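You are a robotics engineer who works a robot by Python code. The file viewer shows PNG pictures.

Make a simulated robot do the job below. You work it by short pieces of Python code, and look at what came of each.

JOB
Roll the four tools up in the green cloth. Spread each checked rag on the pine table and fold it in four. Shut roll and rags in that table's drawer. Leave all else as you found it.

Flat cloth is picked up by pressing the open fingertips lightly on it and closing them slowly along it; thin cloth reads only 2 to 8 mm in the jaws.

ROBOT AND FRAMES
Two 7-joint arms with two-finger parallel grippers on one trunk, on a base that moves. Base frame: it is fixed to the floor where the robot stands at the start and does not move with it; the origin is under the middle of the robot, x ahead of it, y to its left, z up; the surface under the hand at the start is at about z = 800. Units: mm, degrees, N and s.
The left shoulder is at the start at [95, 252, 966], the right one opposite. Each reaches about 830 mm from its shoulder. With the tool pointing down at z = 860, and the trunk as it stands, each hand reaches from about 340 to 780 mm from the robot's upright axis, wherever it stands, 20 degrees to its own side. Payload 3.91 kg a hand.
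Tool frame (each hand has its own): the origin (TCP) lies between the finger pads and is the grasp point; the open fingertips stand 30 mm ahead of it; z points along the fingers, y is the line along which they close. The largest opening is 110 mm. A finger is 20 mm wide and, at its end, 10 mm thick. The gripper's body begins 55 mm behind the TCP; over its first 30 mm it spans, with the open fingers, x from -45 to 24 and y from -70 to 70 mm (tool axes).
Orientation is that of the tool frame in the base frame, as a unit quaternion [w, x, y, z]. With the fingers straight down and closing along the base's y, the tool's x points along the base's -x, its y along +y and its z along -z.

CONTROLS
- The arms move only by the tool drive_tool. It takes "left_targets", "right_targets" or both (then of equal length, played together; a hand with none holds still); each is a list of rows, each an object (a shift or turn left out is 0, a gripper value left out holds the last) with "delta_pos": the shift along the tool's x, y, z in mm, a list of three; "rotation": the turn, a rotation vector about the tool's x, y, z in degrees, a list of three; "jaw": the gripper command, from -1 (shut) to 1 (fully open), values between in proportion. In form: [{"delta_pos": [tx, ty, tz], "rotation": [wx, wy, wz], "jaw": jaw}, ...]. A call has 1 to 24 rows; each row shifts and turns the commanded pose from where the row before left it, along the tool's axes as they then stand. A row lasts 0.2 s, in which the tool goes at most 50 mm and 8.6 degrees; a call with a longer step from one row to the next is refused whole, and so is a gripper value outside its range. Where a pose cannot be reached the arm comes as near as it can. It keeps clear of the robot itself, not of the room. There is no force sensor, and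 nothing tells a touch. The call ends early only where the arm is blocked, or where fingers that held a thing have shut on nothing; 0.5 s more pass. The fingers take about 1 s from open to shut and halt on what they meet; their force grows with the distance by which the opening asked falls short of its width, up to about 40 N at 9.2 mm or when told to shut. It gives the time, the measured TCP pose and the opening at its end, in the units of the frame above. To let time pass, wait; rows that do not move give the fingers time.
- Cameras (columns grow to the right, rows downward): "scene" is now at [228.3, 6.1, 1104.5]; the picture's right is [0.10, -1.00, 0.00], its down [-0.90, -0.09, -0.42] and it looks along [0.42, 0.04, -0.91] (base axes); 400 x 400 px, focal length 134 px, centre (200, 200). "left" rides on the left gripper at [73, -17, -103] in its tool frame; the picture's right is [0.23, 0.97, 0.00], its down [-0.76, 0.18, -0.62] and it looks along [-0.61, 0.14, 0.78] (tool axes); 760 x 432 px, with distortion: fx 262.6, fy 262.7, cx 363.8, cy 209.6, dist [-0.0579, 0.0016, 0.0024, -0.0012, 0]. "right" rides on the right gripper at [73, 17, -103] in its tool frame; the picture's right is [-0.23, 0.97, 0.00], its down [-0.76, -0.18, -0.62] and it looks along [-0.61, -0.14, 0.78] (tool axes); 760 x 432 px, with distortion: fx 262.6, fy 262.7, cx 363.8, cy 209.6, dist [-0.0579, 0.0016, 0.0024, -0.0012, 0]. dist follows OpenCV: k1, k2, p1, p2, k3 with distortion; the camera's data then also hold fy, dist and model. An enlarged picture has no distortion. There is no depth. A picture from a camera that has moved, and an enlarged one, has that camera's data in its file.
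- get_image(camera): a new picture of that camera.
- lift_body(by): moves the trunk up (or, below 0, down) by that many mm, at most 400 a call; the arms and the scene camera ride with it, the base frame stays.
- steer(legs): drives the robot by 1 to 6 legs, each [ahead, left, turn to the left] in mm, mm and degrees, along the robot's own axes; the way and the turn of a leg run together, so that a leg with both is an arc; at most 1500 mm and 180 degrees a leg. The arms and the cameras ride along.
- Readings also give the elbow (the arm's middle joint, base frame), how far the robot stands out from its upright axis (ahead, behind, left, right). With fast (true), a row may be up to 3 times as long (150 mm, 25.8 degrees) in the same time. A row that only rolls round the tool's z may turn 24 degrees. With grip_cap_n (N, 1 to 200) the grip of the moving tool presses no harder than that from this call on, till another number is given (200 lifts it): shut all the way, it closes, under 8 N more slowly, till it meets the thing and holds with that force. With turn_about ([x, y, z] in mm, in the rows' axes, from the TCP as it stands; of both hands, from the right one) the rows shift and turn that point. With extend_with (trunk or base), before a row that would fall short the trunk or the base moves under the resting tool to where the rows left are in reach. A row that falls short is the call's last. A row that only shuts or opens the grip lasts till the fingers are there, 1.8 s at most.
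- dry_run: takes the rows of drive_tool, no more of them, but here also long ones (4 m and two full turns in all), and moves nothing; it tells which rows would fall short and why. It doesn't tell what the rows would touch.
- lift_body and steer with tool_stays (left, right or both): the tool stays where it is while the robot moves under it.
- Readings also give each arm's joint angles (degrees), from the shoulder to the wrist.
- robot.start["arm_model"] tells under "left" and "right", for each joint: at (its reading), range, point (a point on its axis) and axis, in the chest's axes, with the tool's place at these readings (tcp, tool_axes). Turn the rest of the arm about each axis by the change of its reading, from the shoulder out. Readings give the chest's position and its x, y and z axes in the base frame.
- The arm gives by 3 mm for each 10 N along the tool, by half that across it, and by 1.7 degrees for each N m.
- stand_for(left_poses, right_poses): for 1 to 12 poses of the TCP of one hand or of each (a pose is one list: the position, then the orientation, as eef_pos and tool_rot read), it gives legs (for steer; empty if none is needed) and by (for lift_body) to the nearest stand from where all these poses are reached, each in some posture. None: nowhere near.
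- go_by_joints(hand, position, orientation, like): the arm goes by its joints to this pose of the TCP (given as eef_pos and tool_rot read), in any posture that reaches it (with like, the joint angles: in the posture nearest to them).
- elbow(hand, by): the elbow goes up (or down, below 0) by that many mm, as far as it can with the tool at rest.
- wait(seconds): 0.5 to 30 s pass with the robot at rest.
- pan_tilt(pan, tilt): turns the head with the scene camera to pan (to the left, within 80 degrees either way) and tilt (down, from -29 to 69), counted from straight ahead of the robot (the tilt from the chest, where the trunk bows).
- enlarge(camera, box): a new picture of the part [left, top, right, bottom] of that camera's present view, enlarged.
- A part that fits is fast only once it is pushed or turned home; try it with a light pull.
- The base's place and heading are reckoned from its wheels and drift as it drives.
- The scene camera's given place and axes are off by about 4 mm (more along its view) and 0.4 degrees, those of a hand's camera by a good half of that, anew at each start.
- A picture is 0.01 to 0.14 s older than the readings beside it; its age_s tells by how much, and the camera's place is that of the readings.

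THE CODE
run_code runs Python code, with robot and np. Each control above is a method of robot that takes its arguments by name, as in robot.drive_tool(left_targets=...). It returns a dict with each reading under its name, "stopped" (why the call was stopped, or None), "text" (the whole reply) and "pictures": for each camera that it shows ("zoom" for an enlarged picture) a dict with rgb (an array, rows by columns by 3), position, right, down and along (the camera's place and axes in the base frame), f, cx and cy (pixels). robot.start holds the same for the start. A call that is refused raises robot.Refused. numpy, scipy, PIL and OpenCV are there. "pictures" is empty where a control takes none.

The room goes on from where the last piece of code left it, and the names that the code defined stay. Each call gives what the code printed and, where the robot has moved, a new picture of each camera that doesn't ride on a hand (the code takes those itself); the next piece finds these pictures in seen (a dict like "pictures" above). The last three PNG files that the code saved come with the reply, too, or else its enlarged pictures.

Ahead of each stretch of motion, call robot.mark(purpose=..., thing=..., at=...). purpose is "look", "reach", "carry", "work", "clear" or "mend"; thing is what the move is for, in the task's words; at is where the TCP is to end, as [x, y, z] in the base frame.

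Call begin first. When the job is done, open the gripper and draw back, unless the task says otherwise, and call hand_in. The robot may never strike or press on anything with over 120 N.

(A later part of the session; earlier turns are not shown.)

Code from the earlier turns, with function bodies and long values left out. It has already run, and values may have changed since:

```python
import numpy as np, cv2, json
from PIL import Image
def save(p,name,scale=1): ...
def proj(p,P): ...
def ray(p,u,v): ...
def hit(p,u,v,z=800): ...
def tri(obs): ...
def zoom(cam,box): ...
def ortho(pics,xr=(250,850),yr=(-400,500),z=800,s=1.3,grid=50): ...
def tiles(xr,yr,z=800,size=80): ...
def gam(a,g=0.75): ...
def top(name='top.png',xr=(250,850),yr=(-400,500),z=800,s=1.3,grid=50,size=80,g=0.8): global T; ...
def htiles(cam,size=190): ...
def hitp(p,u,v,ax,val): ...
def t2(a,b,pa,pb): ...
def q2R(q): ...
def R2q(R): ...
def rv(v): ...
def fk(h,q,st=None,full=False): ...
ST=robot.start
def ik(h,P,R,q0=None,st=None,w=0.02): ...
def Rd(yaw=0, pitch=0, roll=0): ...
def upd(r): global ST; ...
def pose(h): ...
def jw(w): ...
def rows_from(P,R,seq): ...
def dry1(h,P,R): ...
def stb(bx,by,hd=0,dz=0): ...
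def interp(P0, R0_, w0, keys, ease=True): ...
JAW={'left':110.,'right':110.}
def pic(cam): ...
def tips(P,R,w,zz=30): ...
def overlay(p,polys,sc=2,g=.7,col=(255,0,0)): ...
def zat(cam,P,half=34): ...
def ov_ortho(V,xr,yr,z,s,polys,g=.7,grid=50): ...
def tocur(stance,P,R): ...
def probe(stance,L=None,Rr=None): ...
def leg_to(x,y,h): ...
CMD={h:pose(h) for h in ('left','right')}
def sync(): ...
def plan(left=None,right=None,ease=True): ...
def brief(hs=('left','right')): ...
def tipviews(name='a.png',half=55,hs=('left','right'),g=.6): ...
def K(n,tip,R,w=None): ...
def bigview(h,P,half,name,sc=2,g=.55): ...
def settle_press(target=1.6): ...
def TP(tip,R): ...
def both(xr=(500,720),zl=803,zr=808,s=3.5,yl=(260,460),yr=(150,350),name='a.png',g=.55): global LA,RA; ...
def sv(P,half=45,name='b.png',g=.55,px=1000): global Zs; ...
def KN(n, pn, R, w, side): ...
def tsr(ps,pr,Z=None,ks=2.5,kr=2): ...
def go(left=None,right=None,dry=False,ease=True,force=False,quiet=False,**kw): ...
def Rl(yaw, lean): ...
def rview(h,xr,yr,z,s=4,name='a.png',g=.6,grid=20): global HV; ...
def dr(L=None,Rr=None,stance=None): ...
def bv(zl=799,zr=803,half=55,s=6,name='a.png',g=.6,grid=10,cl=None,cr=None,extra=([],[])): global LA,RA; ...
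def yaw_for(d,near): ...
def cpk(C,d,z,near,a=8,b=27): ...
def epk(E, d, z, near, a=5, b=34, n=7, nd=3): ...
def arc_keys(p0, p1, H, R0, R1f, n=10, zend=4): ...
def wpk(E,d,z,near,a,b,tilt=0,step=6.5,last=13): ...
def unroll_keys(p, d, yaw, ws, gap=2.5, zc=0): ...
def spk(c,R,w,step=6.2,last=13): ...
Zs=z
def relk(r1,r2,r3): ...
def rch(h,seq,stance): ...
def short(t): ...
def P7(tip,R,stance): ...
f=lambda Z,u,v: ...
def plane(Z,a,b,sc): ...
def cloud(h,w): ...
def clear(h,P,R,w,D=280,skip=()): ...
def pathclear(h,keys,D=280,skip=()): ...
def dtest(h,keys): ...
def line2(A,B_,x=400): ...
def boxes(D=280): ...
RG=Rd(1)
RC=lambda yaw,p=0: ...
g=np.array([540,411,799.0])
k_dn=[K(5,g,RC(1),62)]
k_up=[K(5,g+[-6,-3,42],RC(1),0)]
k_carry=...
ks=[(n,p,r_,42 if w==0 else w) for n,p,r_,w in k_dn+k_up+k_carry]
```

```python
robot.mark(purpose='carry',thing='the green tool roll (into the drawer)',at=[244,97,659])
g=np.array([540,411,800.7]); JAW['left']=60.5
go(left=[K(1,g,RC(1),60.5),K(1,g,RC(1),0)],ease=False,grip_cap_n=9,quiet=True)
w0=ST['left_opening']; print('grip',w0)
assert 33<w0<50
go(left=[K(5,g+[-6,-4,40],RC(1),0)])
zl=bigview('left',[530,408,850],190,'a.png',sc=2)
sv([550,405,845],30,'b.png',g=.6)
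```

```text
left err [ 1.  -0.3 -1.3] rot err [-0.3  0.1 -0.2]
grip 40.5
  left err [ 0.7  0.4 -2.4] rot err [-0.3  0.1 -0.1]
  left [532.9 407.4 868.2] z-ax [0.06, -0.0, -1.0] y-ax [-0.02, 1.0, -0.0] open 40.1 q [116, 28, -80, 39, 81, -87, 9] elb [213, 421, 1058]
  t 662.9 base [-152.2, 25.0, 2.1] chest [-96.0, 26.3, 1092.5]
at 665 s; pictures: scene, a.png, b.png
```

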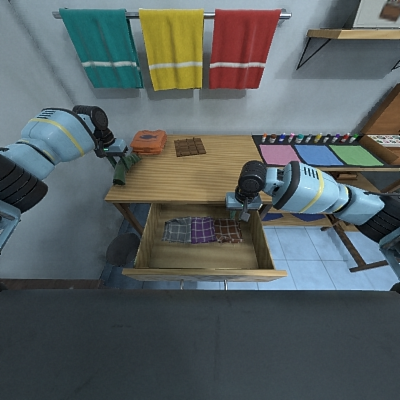

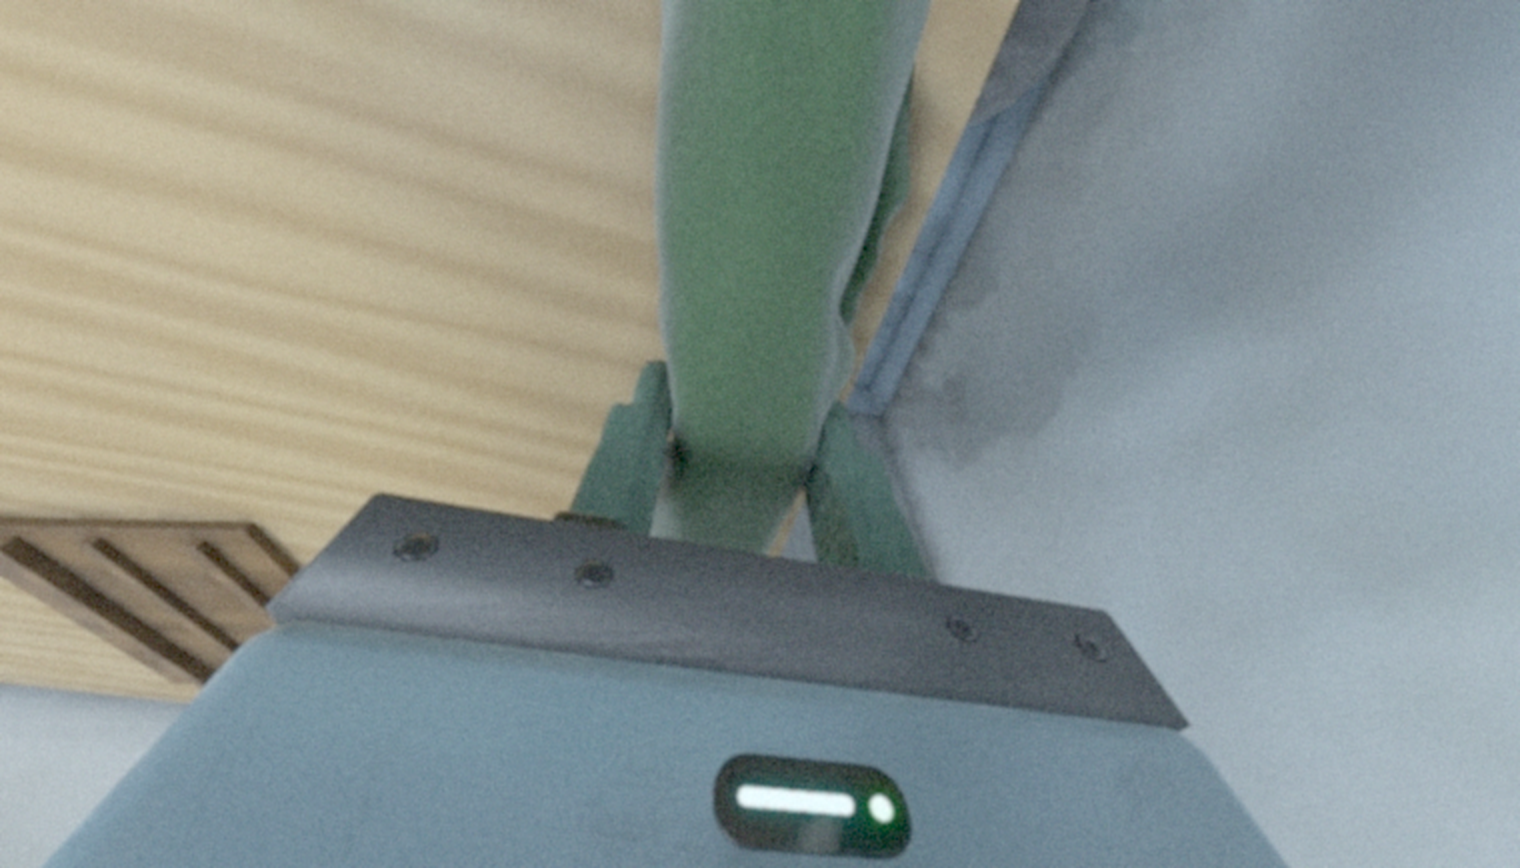

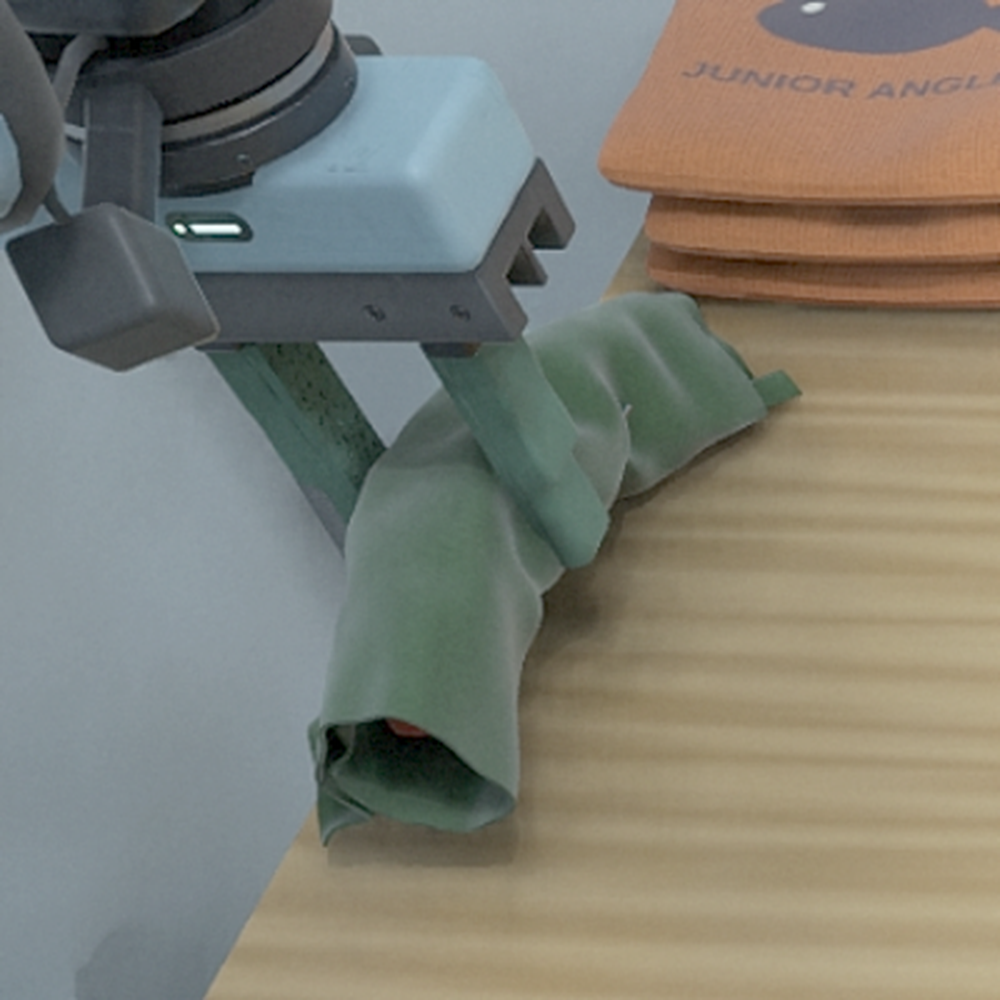

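```python
Z0=zat('scene',[550,405,845],30)
k_carry=[K(7,[465,305,885],RC(-24),0),K(7,[320,180,875],RC(-62,-3),0),K(6,[230,108,790],RC(-88,-9),0),K(4,[216,96,690],RC(-88,-11),0)]
go(left=k_carry)
Z1=zat('scene',[225,80,690],34); zl=bigview('left',[220,110,690],200,'a.png',sc=2)
Image.fromarray(gam(Z0['rgb'],.6)).resize((800,800),Image.LANCZOS).save('c.png'); Image.fromarray(gam(Z1['rgb'],.6)).resize((1000,1000),Image.LANCZOS).save('b.png')
```

```text
left err [310.7 308.  149.7] rot err [ 8.1 -8.5 87.9]
  left [532.4 405.8 869.1] z-ax [0.06, -0.01, -1.0] y-ax [-0.0, 1.0, -0.01] open 11.9 q [115, 28, -80, 39, 81, -88, 9] elb [212, 422, 1057]
  t 668.7 base [-152.2, 24.9, 2.1] chest [-96.0, 26.2, 1092.5]
STOPPED stopped in row 1 (left hand): the held thing left the tool; the commanded pose is now the measured one
Traceback (most recent call last):
  File "code226", line 3, in <module>
    go(left=k_carry)
    ~~^^^^^^^^^^^^^^
  File "code73", line 28, in go
    if not force: raise RuntimeError('stopped')
                  ^^^^^^^^^^^^^^^^^^^^^^^^^^^^^
RuntimeError: stopped
at 669 s; pictures: scene, 3573_zoom.png
```

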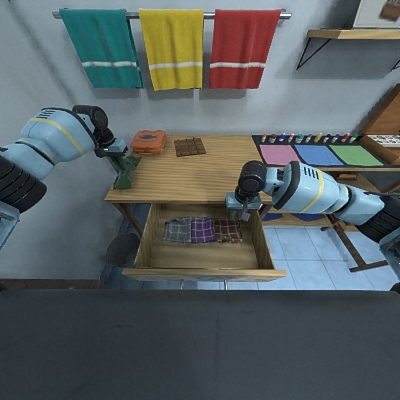

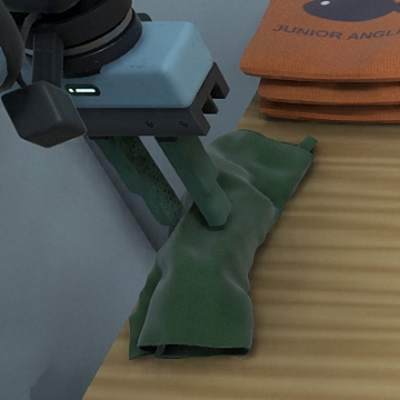

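```python
brief(('left',)); print(JAW)
sv([550,410,815],24,'b.png',g=.55); Za=Zs
pl=pic('left'); Image.fromarray(gam(pl['rgb'],.55)).resize((1520,864),Image.LANCZOS).save('a.png')
rview('left',(420,700),(340,490),812,s=3.5,name='c.png',grid=20)
```

```text
left [532.4 405.8 869.1] z-ax [0.06, -0.01, -1.0] y-ax [-0.0, 1.0, -0.01] open 11.9 q [115, 28, -80, 39, 81, -88, 9] elb [212, 422, 1057]
  t 668.7 base [-152.2, 24.9, 2.1] chest [-96.0, 26.2, 1092.5]
{'left': 0.0, 'right': 24.0}
at 669 s; pictures: b.png, a.png, c.png
```

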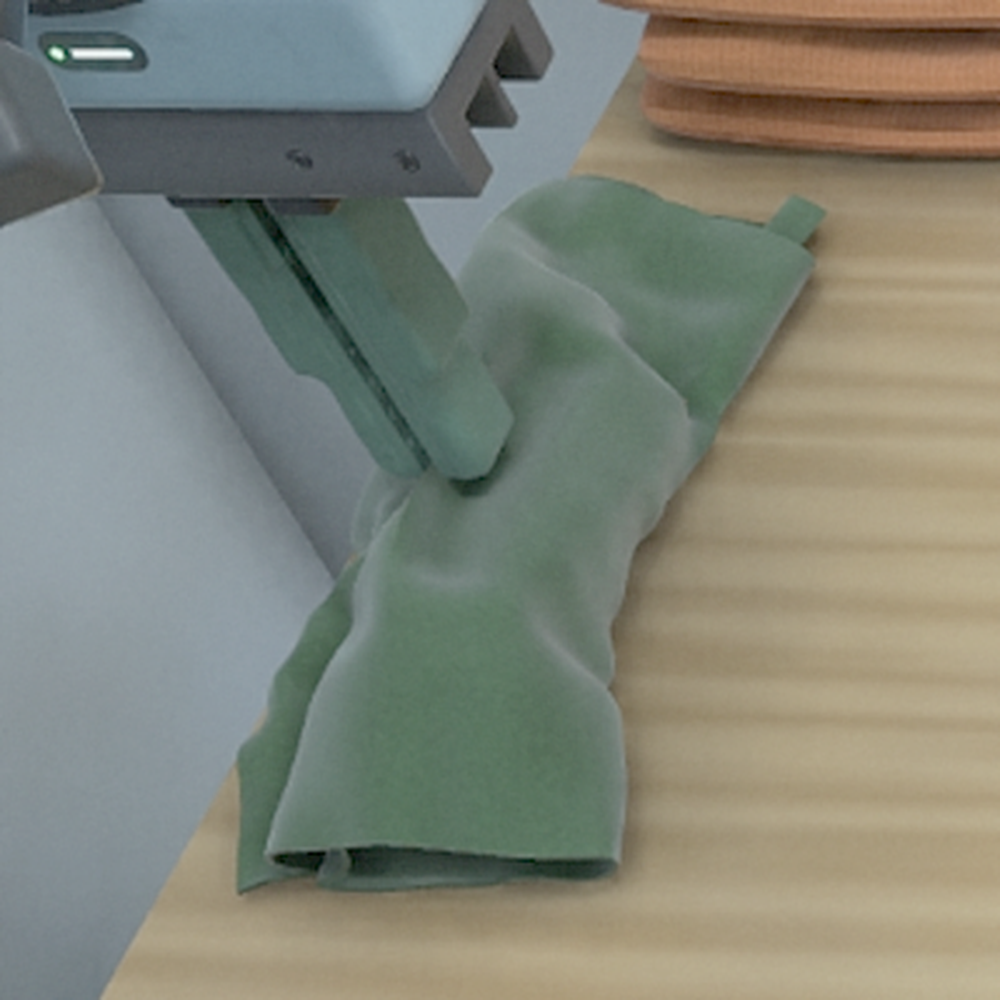

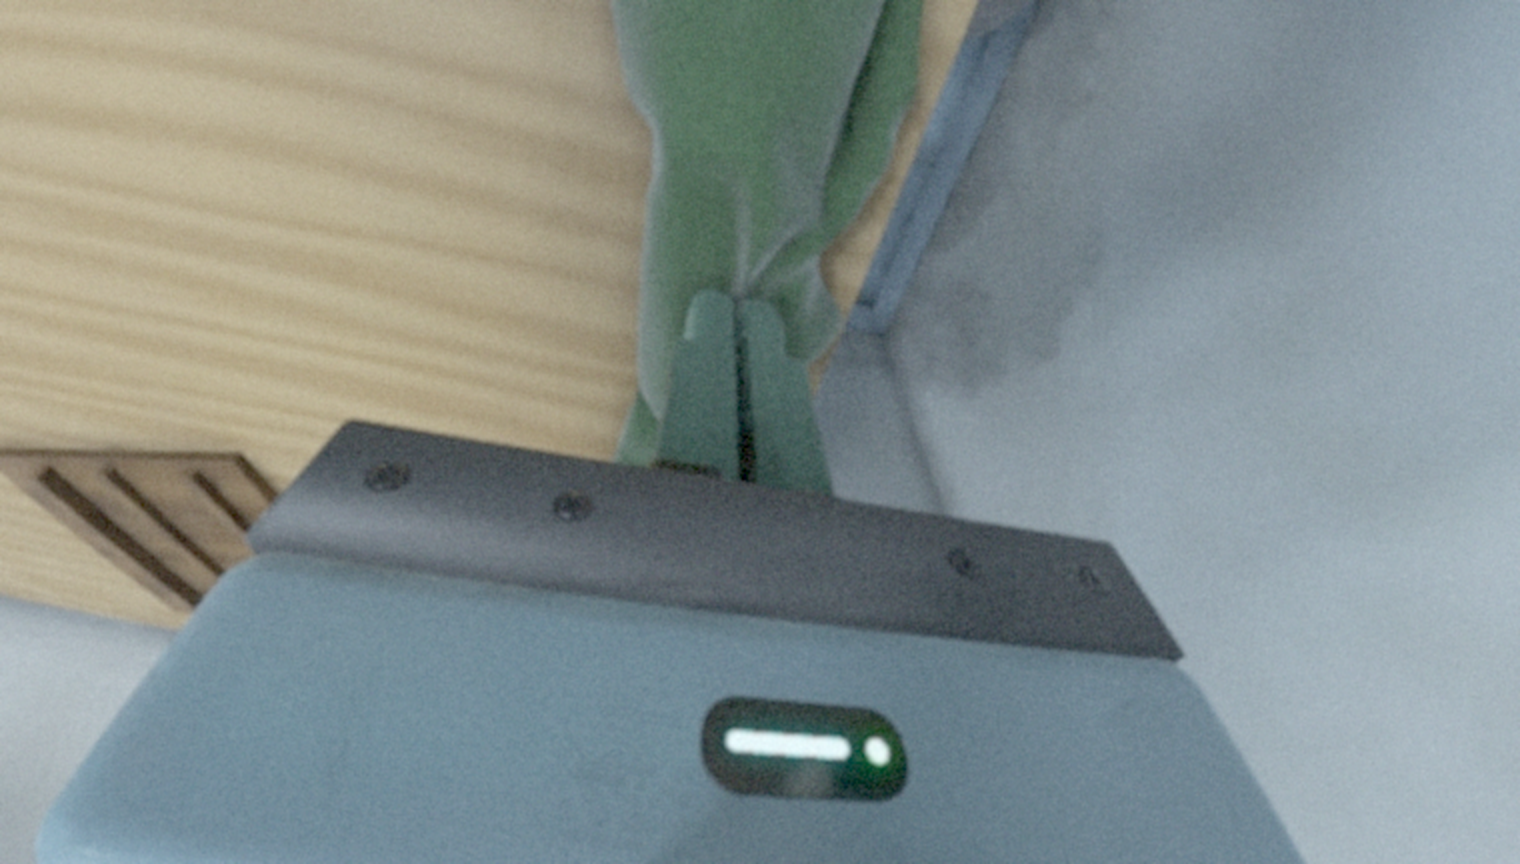

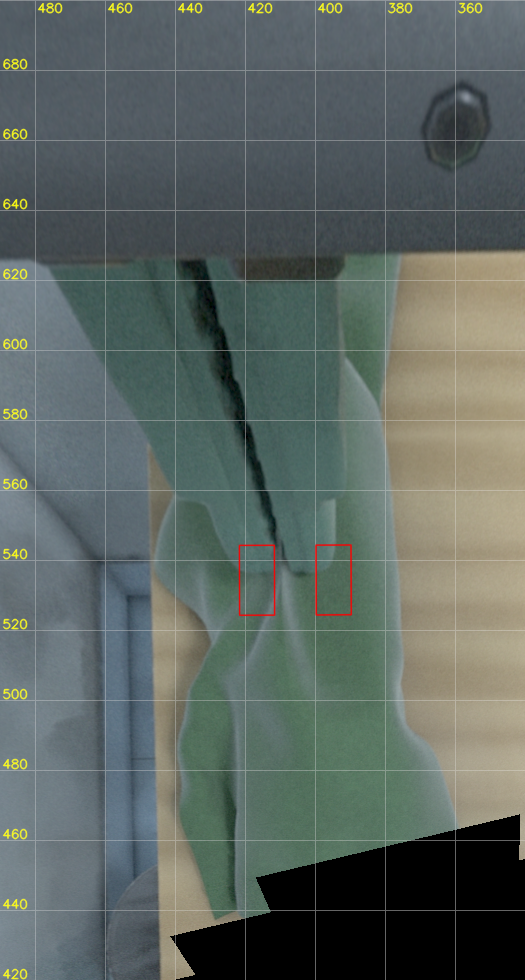

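```python
sync(); JAW['left']=3
robot.mark(purpose='mend',thing='the green tool roll (grip anew)',at=[550,411,885])
P,R=pose('left'); t=P+30*R[:,2]
go(left=[K(1,t,R,16),K(2,t+[0,1,5],R,40),K(3,[552,411,858],RC(1),76)],grip_cap_n=9)
rview('left',(420,700),(340,490),812,s=3.5,name='c.png',grid=20)
sv([550,410,815],24,'b.png',g=.55); Za=Zs
pl=pic('left'); Image.fromarray(gam(pl['rgb'],.55)).resize((1520,864),Image.LANCZOS).save('a.png')
```

```text
left err [-1.3  0.8 -0.9] rot err [-0.   0.1  0.3]
  left [548.9 411.8 887. ] z-ax [0.06, 0.0, -1.0] y-ax [-0.02, 1.0, -0.0] open 75.8 q [119, 20, -79, 21, 80, -88, 0] elb [231, 376, 1074]
  t 671.8 base [-152.2, 24.9, 2.1] chest [-96.1, 26.4, 1092.5]
at 672 s; pictures: scene, c.png, b.png, a.png
```

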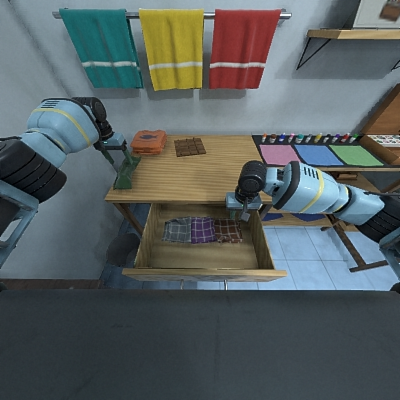

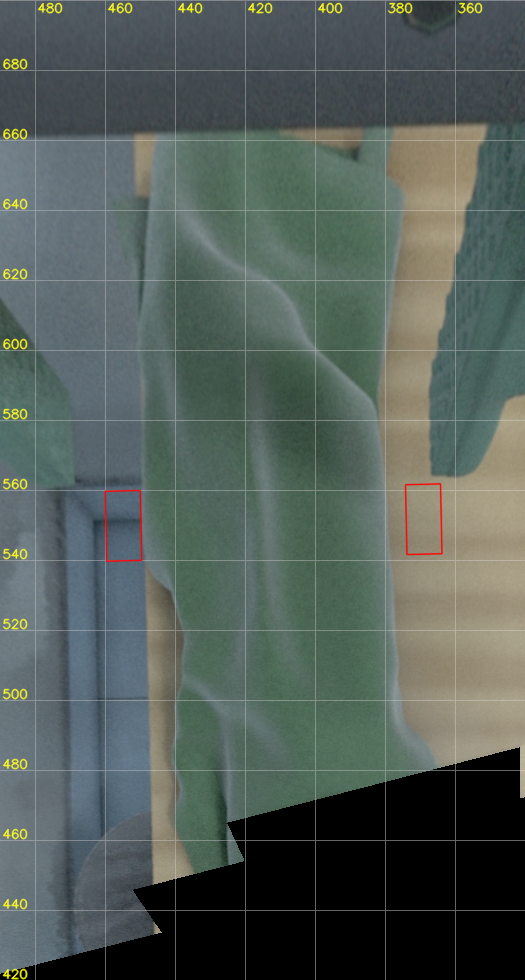

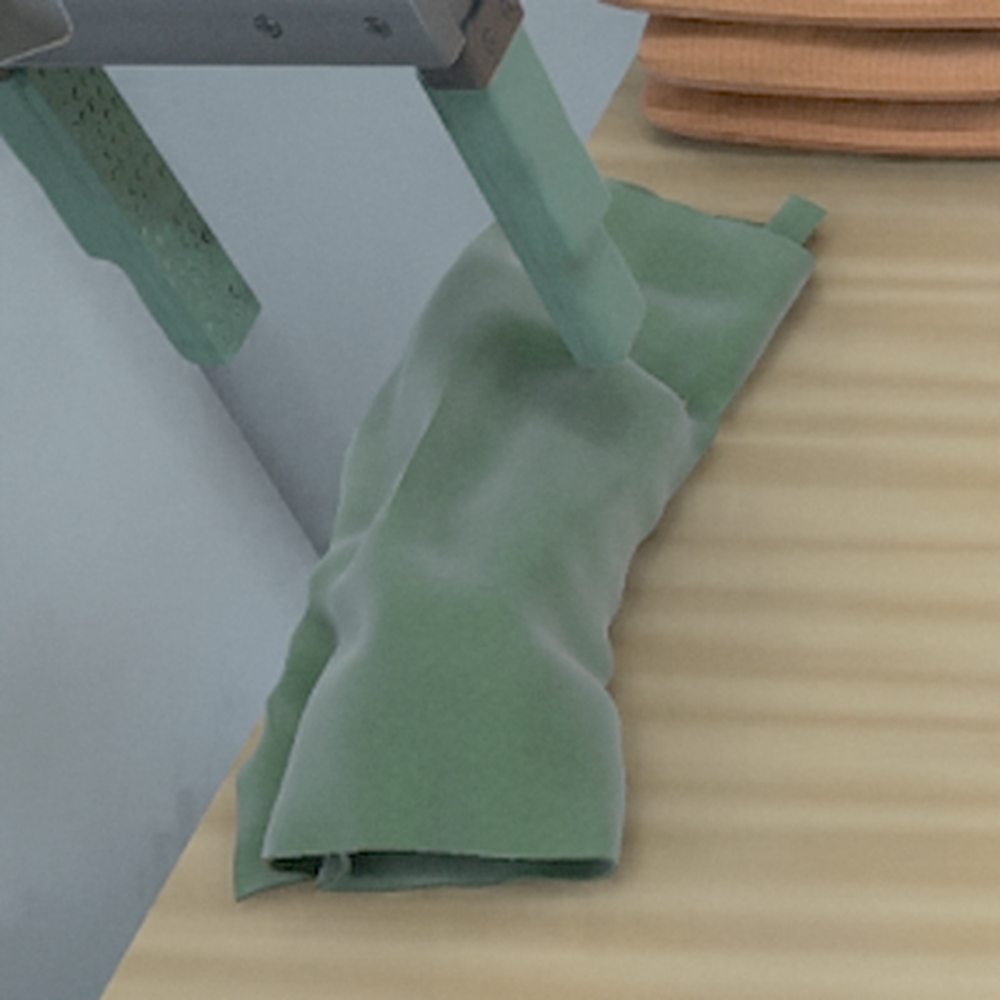

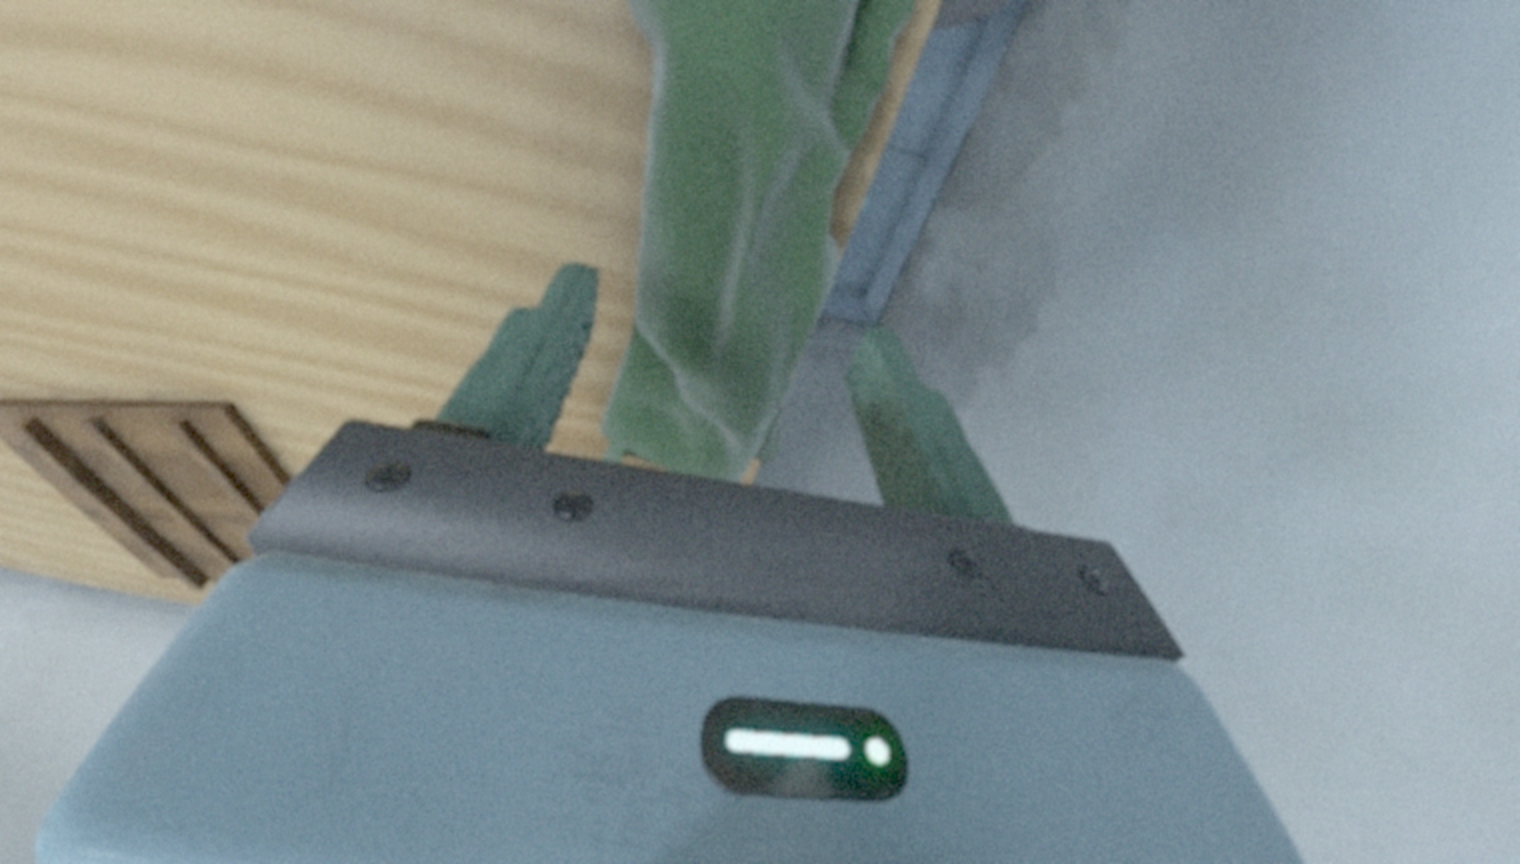

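```python
def gofast(left=None,right=None,dry=False,**kw):
    a,seqs=plan(left,right,True)
    rows=[r for v in a.values() for r in v]
    print('rows',len(rows),'max step',round(max(np.linalg.norm(r['delta_pos']) for r in rows)),'max turn',round(max(np.linalg.norm(r['rotation']) for r in rows),1))
    if dry: print(robot.dry_run(**a)['text']); return
    r=upd(robot.drive_tool(**a,fast=True,**kw))
    for h,s in seqs.items(): JAW[h]=s[-1][2]; CMD[h]=(s[-1][0].copy(),s[-1][1].copy())
    for h in seqs: print(' ',h,'err',pose(h)[0]-CMD[h][0],'open',ST[h+'_opening'],'t',ST['t'])
    if r['stopped']:
        print('STOPPED',r['stopped'])
        if 'now the measured' in r['stopped']: sync()
    return r
RC=lambda yaw,p=0,rol=0: rv([0,-p,0])@rv([0,0,yaw])@Rd(0,5.5,rol)
k_dn=[K(3,[550,414,820],RC(1,0,1),82),K(3,[550,414,802.3],RC(1,0,1),82)]
k_cl=[K(2,[550,407.5,802.2],RC(1,0,.6),62),K(1,[550,406,801.2],RC(1,0,.3),58)]
k_m1=[K(2,[546,401,832],RC(-4),0),K(3,[490,290,856],RC(-38),0),K(3,[425,160,848],RC(-76),0),K(2,[437,122,822],RC(-86),0),K(3,[466,115,800.5],RC(-88),0)]
print(dtest('left',k_dn+k_cl+k_m1))
kr=[K(6,[235,-175,835],Rd(2,-8,0),24)]
print(dtest('right',kr),pathclear('right',kr))
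```

```text
OK
OK [('to', 55), ('wr', 71), ('wr', 69), ('wr', 74), ('wr', 82), ('wr', 86)]
at 672 s; pictures: scene
```

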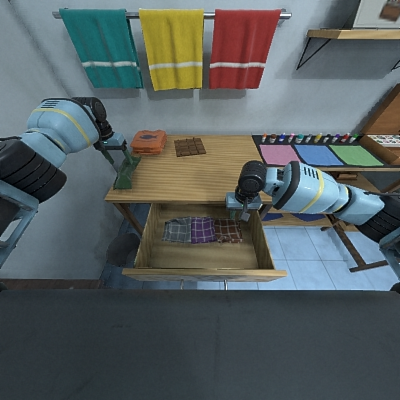

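```python
robot.mark(purpose='mend',thing='the green tool roll (grip anew)',at=[547,406,830])
go(left=k_dn+k_cl,right=kr,grip_cap_n=9)
sv([550,410,815],24,'b.png',g=.55); Za=Zs
pl=pic('left'); Image.fromarray(gam(pl['rgb'],.55)).resize((1520,864),Image.LANCZOS).save('a.png')
```

```text
left err [-0.4  0.7 -0.4] rot err [-0.  -0.1  0.2]
  right err [-0.3  0.  -0.6] rot err [ 0.1  0.  -0.1]
  left [546.7 406.5 830.7] z-ax [0.1, 0.01, -1.0] y-ax [-0.02, 1.0, 0.0] open 68.3 q [112, 24, -78, 31, 78, -82, 6] elb [220, 399, 1039]
  right [ 238.9 -175.   864.1] z-ax [-0.14, 0.0, -0.99] y-ax [-0.03, 1.0, 0.01] open 24.1 q [104, 52, -77, 127, 90, -98, 74] elb [158, -463, 1024]
  t 674.0 base [-152.2, 25.0, 2.1] chest [-96.0, 26.2, 1092.2]
at 675 s; pictures: scene, b.png, a.png
```

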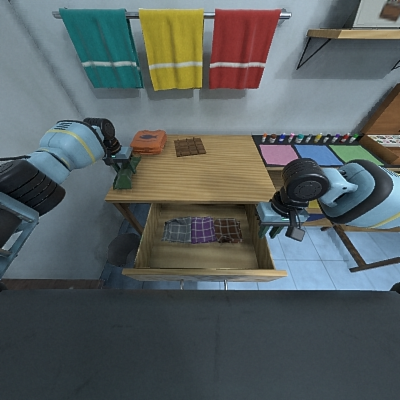

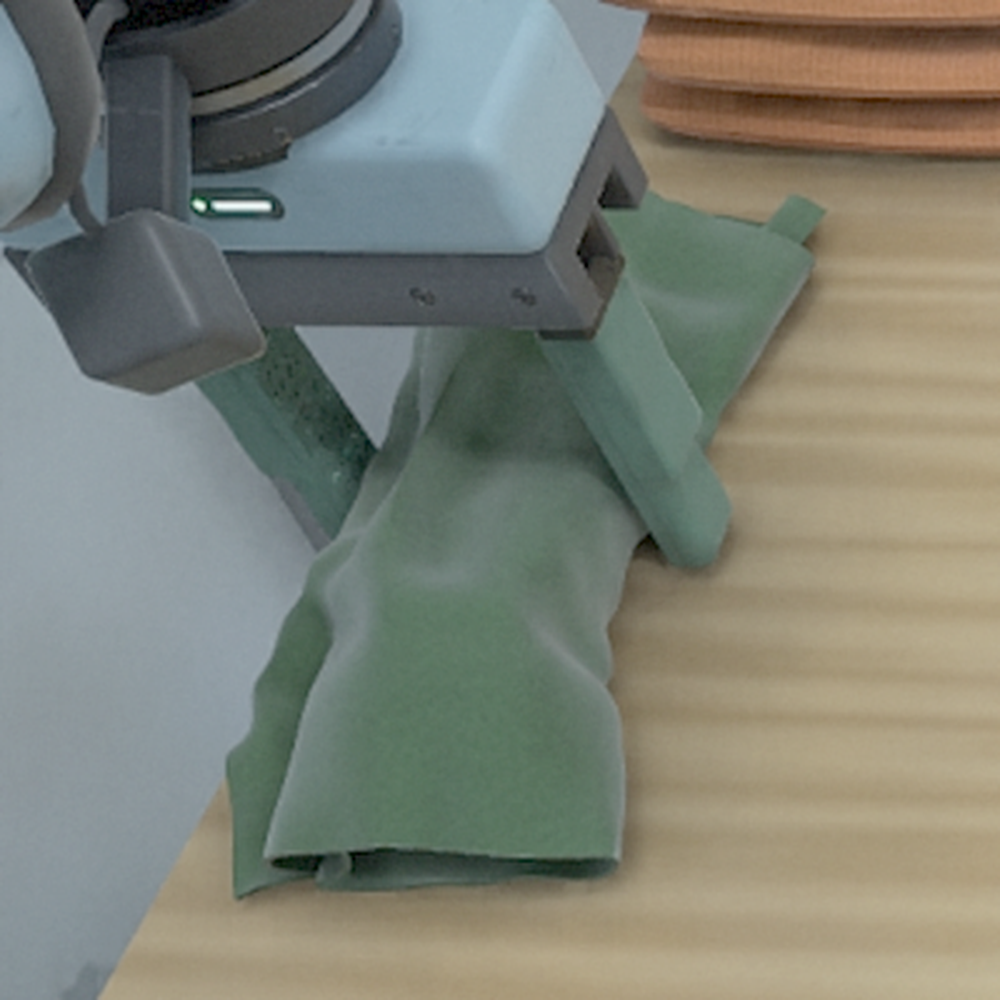

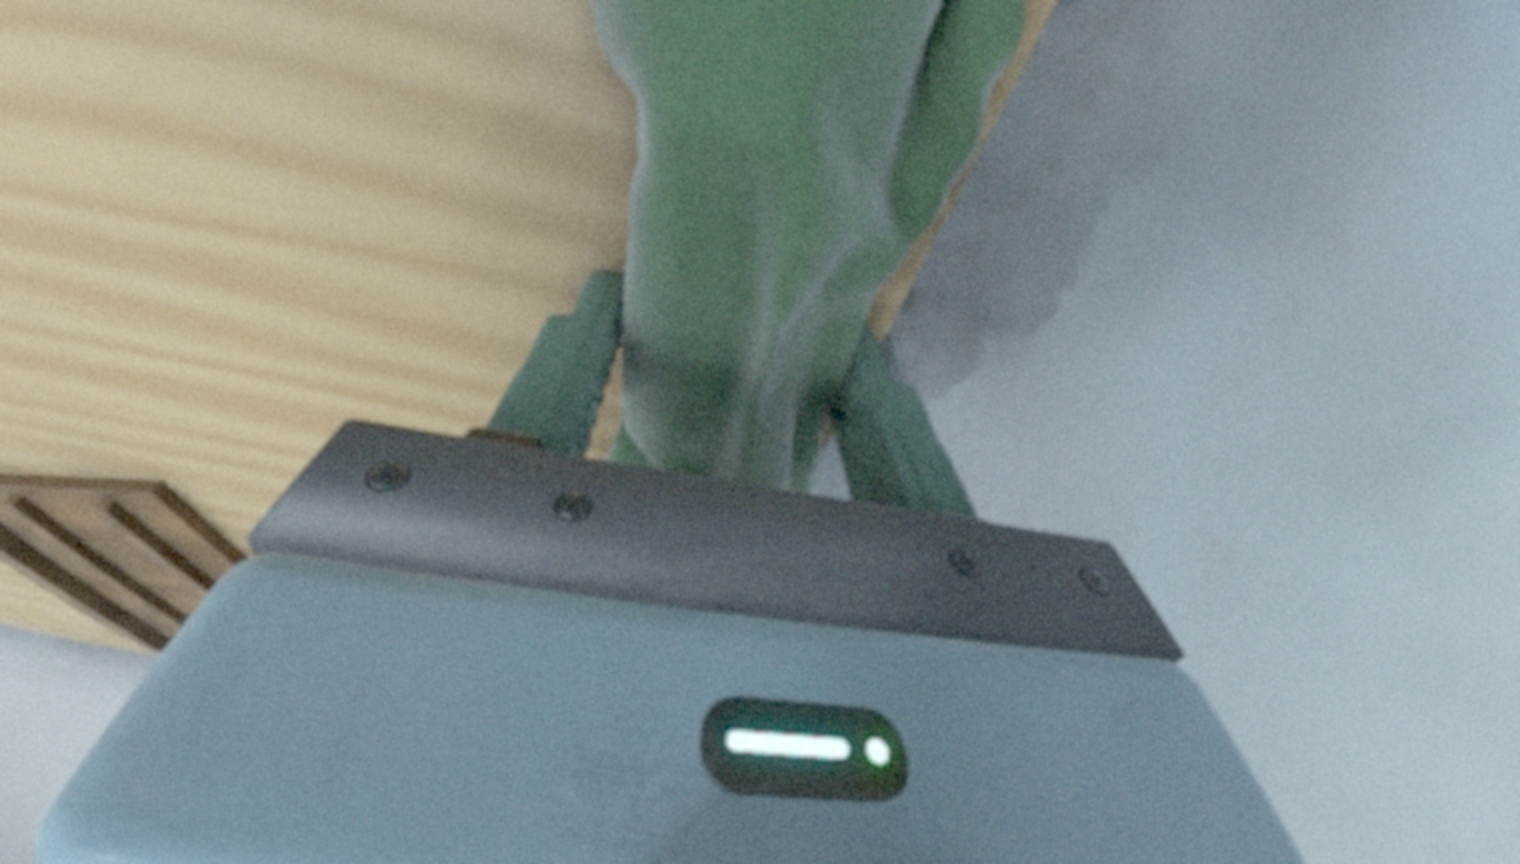

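```python
go(left=[K(1,[550,406,799.9],RC(1,0,.2),58)],ease=False)
zl=bigview('left',[545,408,805],80,'a.png',sc=2)
```

```text
left err [-0.5  1.1 -0.2] rot err [ 0.1 -0.1  0.3]
  left [546.6 406.9 829.6] z-ax [0.1, 0.01, -1.0] y-ax [-0.02, 1.0, 0.0] open 59.2 q [112, 24, -78, 31, 78, -82, 6] elb [220, 399, 1039]
  t 675.5 base [-152.2, 24.9, 2.1] chest [-96.0, 26.2, 1092.2]
at 676 s; pictures: scene, a.png
```

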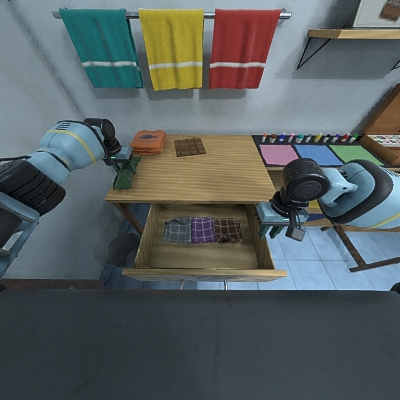

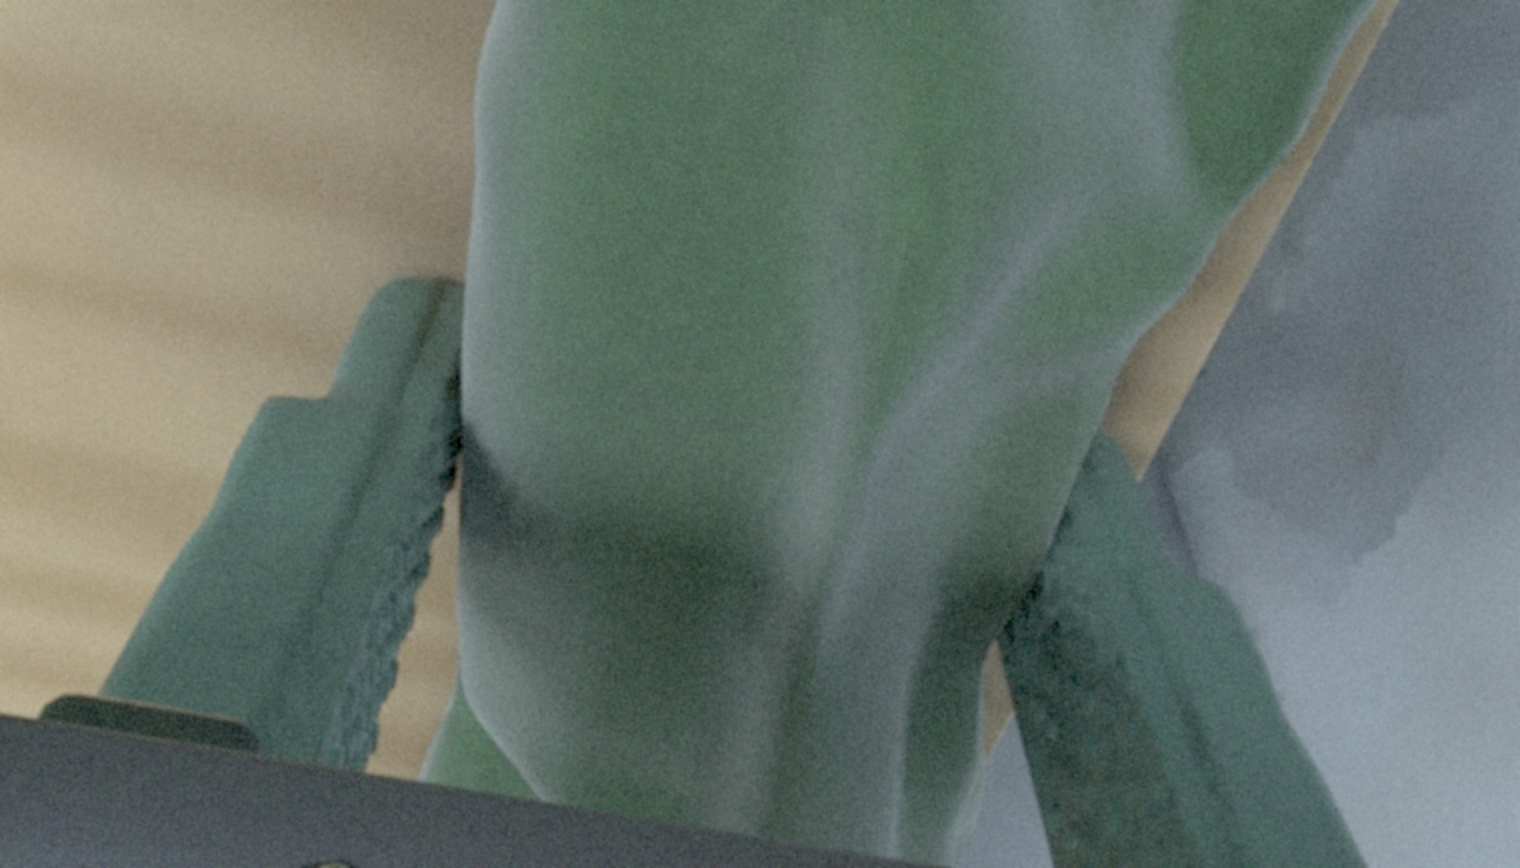

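```python
robot.mark(purpose='carry',thing='the green tool roll (to the edge above the drawer)',at=[466,118,830])
g=np.array([550,405.5,799.2])
go(left=[K(1,g,RC(1,0,.2),58),K(1,g,RC(1,0,.2),0)],ease=False,grip_cap_n=9,quiet=True)
w0=ST['left_opening']; print('grip',w0,ST['t'])
if 24<w0<50:
    r=gofast(left=k_m1)
    if not r['stopped']:
        Zq=pic('left')
        JAW['left']=ST['left_opening']
        go(left=[K(1,[466,115,800.5],RC(-88),66)],ease=False,quiet=True)
brief(('left',))
sv([470,90,815],32,'b.png',g=.55); Za=Zs
pl=pic('left'); Image.fromarray(gam(pl['rgb'],.55)).resize((1520,864),Image.LANCZOS).save('a.png')
```

```text
left err [-0.8  0.3 -0.3] rot err [ 0.2 -0.1  0.3]
grip 35.0 678.3
rows 13 max step 54 max turn 12.7
  left err [ 43.3 219.9  50.7] open 12.9 t 680.1
STOPPED stopped in row 5 (left hand): the held thing left the tool; the commanded pose is now the measured one
  left [509.2 337.8 881.1] z-ax [0.09, -0.04, -1.0] y-ax [0.45, 0.89, -0.0] open 12.9 q [115, 33, -80, 60, 82, -88, -2] elb [201, 444, 1055]
  t 680.1 base [-152.2, 24.9, 2.1] chest [-96.0, 26.1, 1092.0]
at 681 s; pictures: scene, b.png, a.png
```

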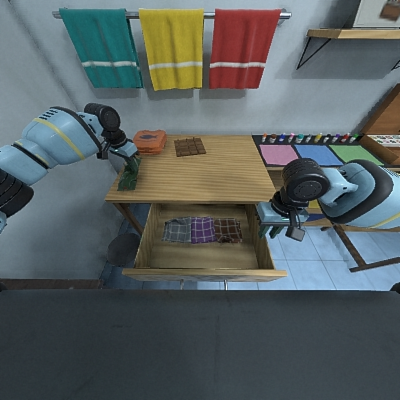

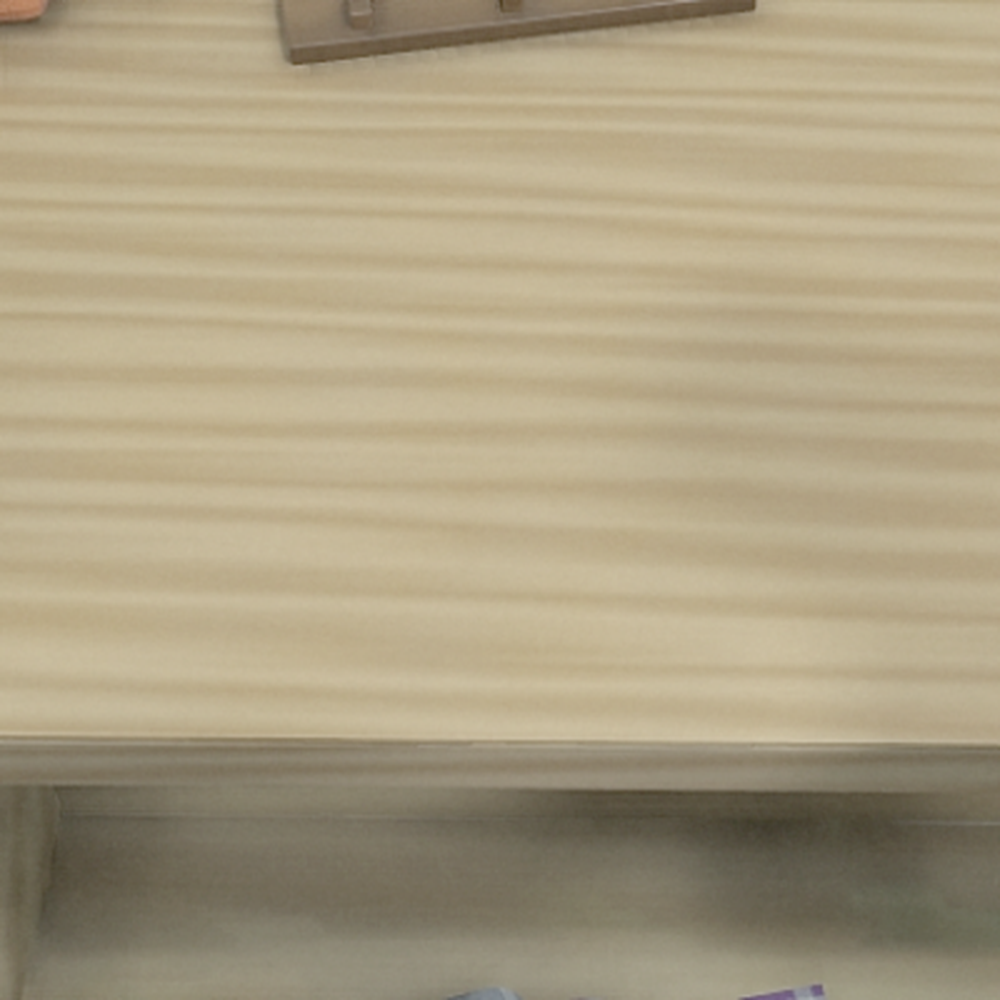

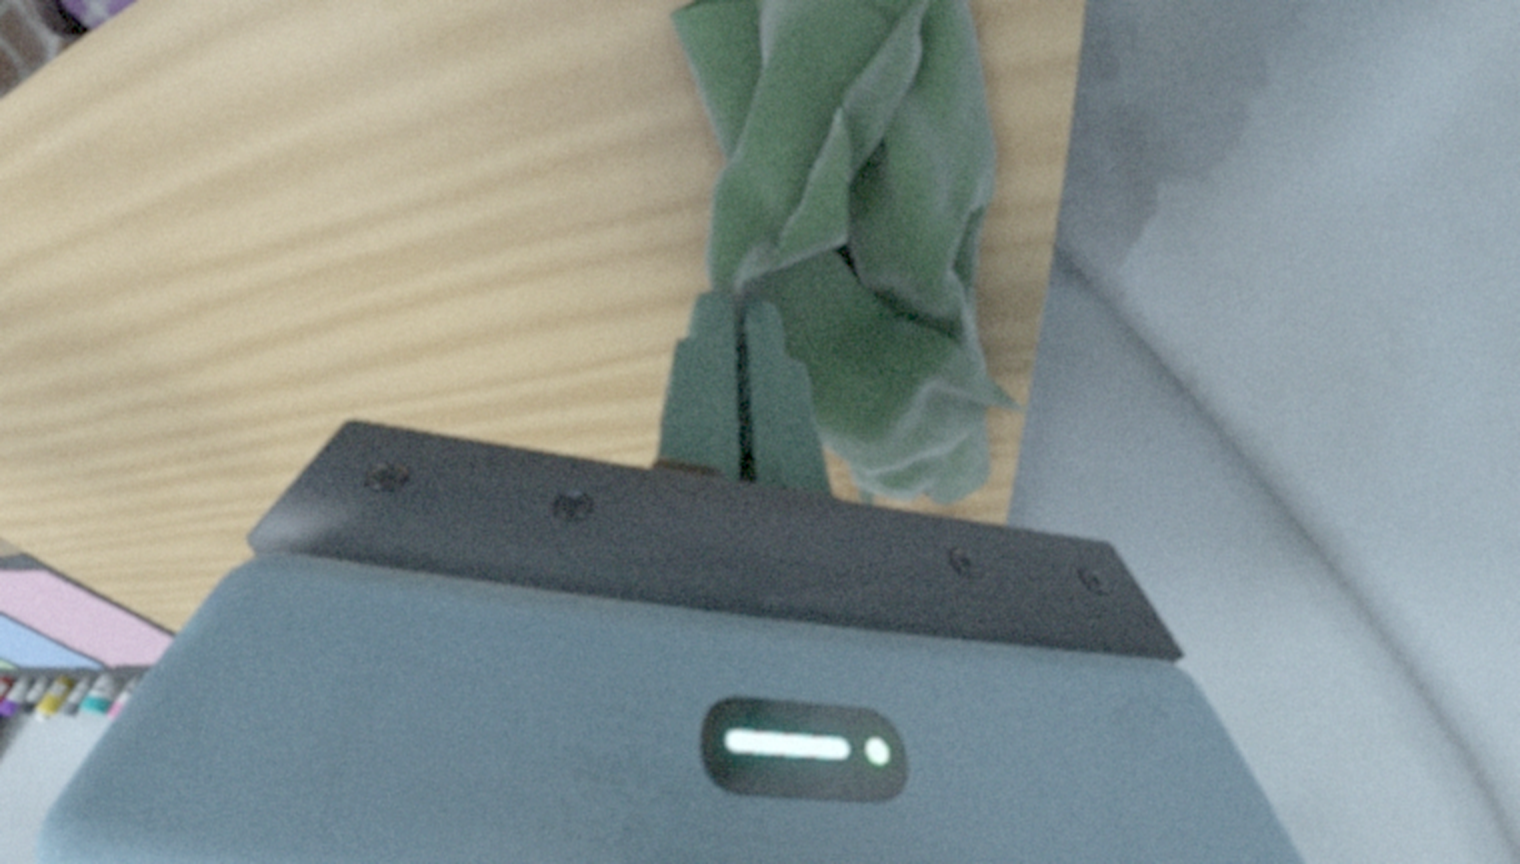

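```python
sv([540,385,820],24,'b.png',g=.5); Za=Zs
zl=bigview('left',[530,385,815],140,'a.png',sc=2,g=.5)
rview('left',(420,700),(300,470),812,s=3.5,name='c.png',grid=20)
```

```text
at 682 s; pictures: b.png, a.png, c.png
```

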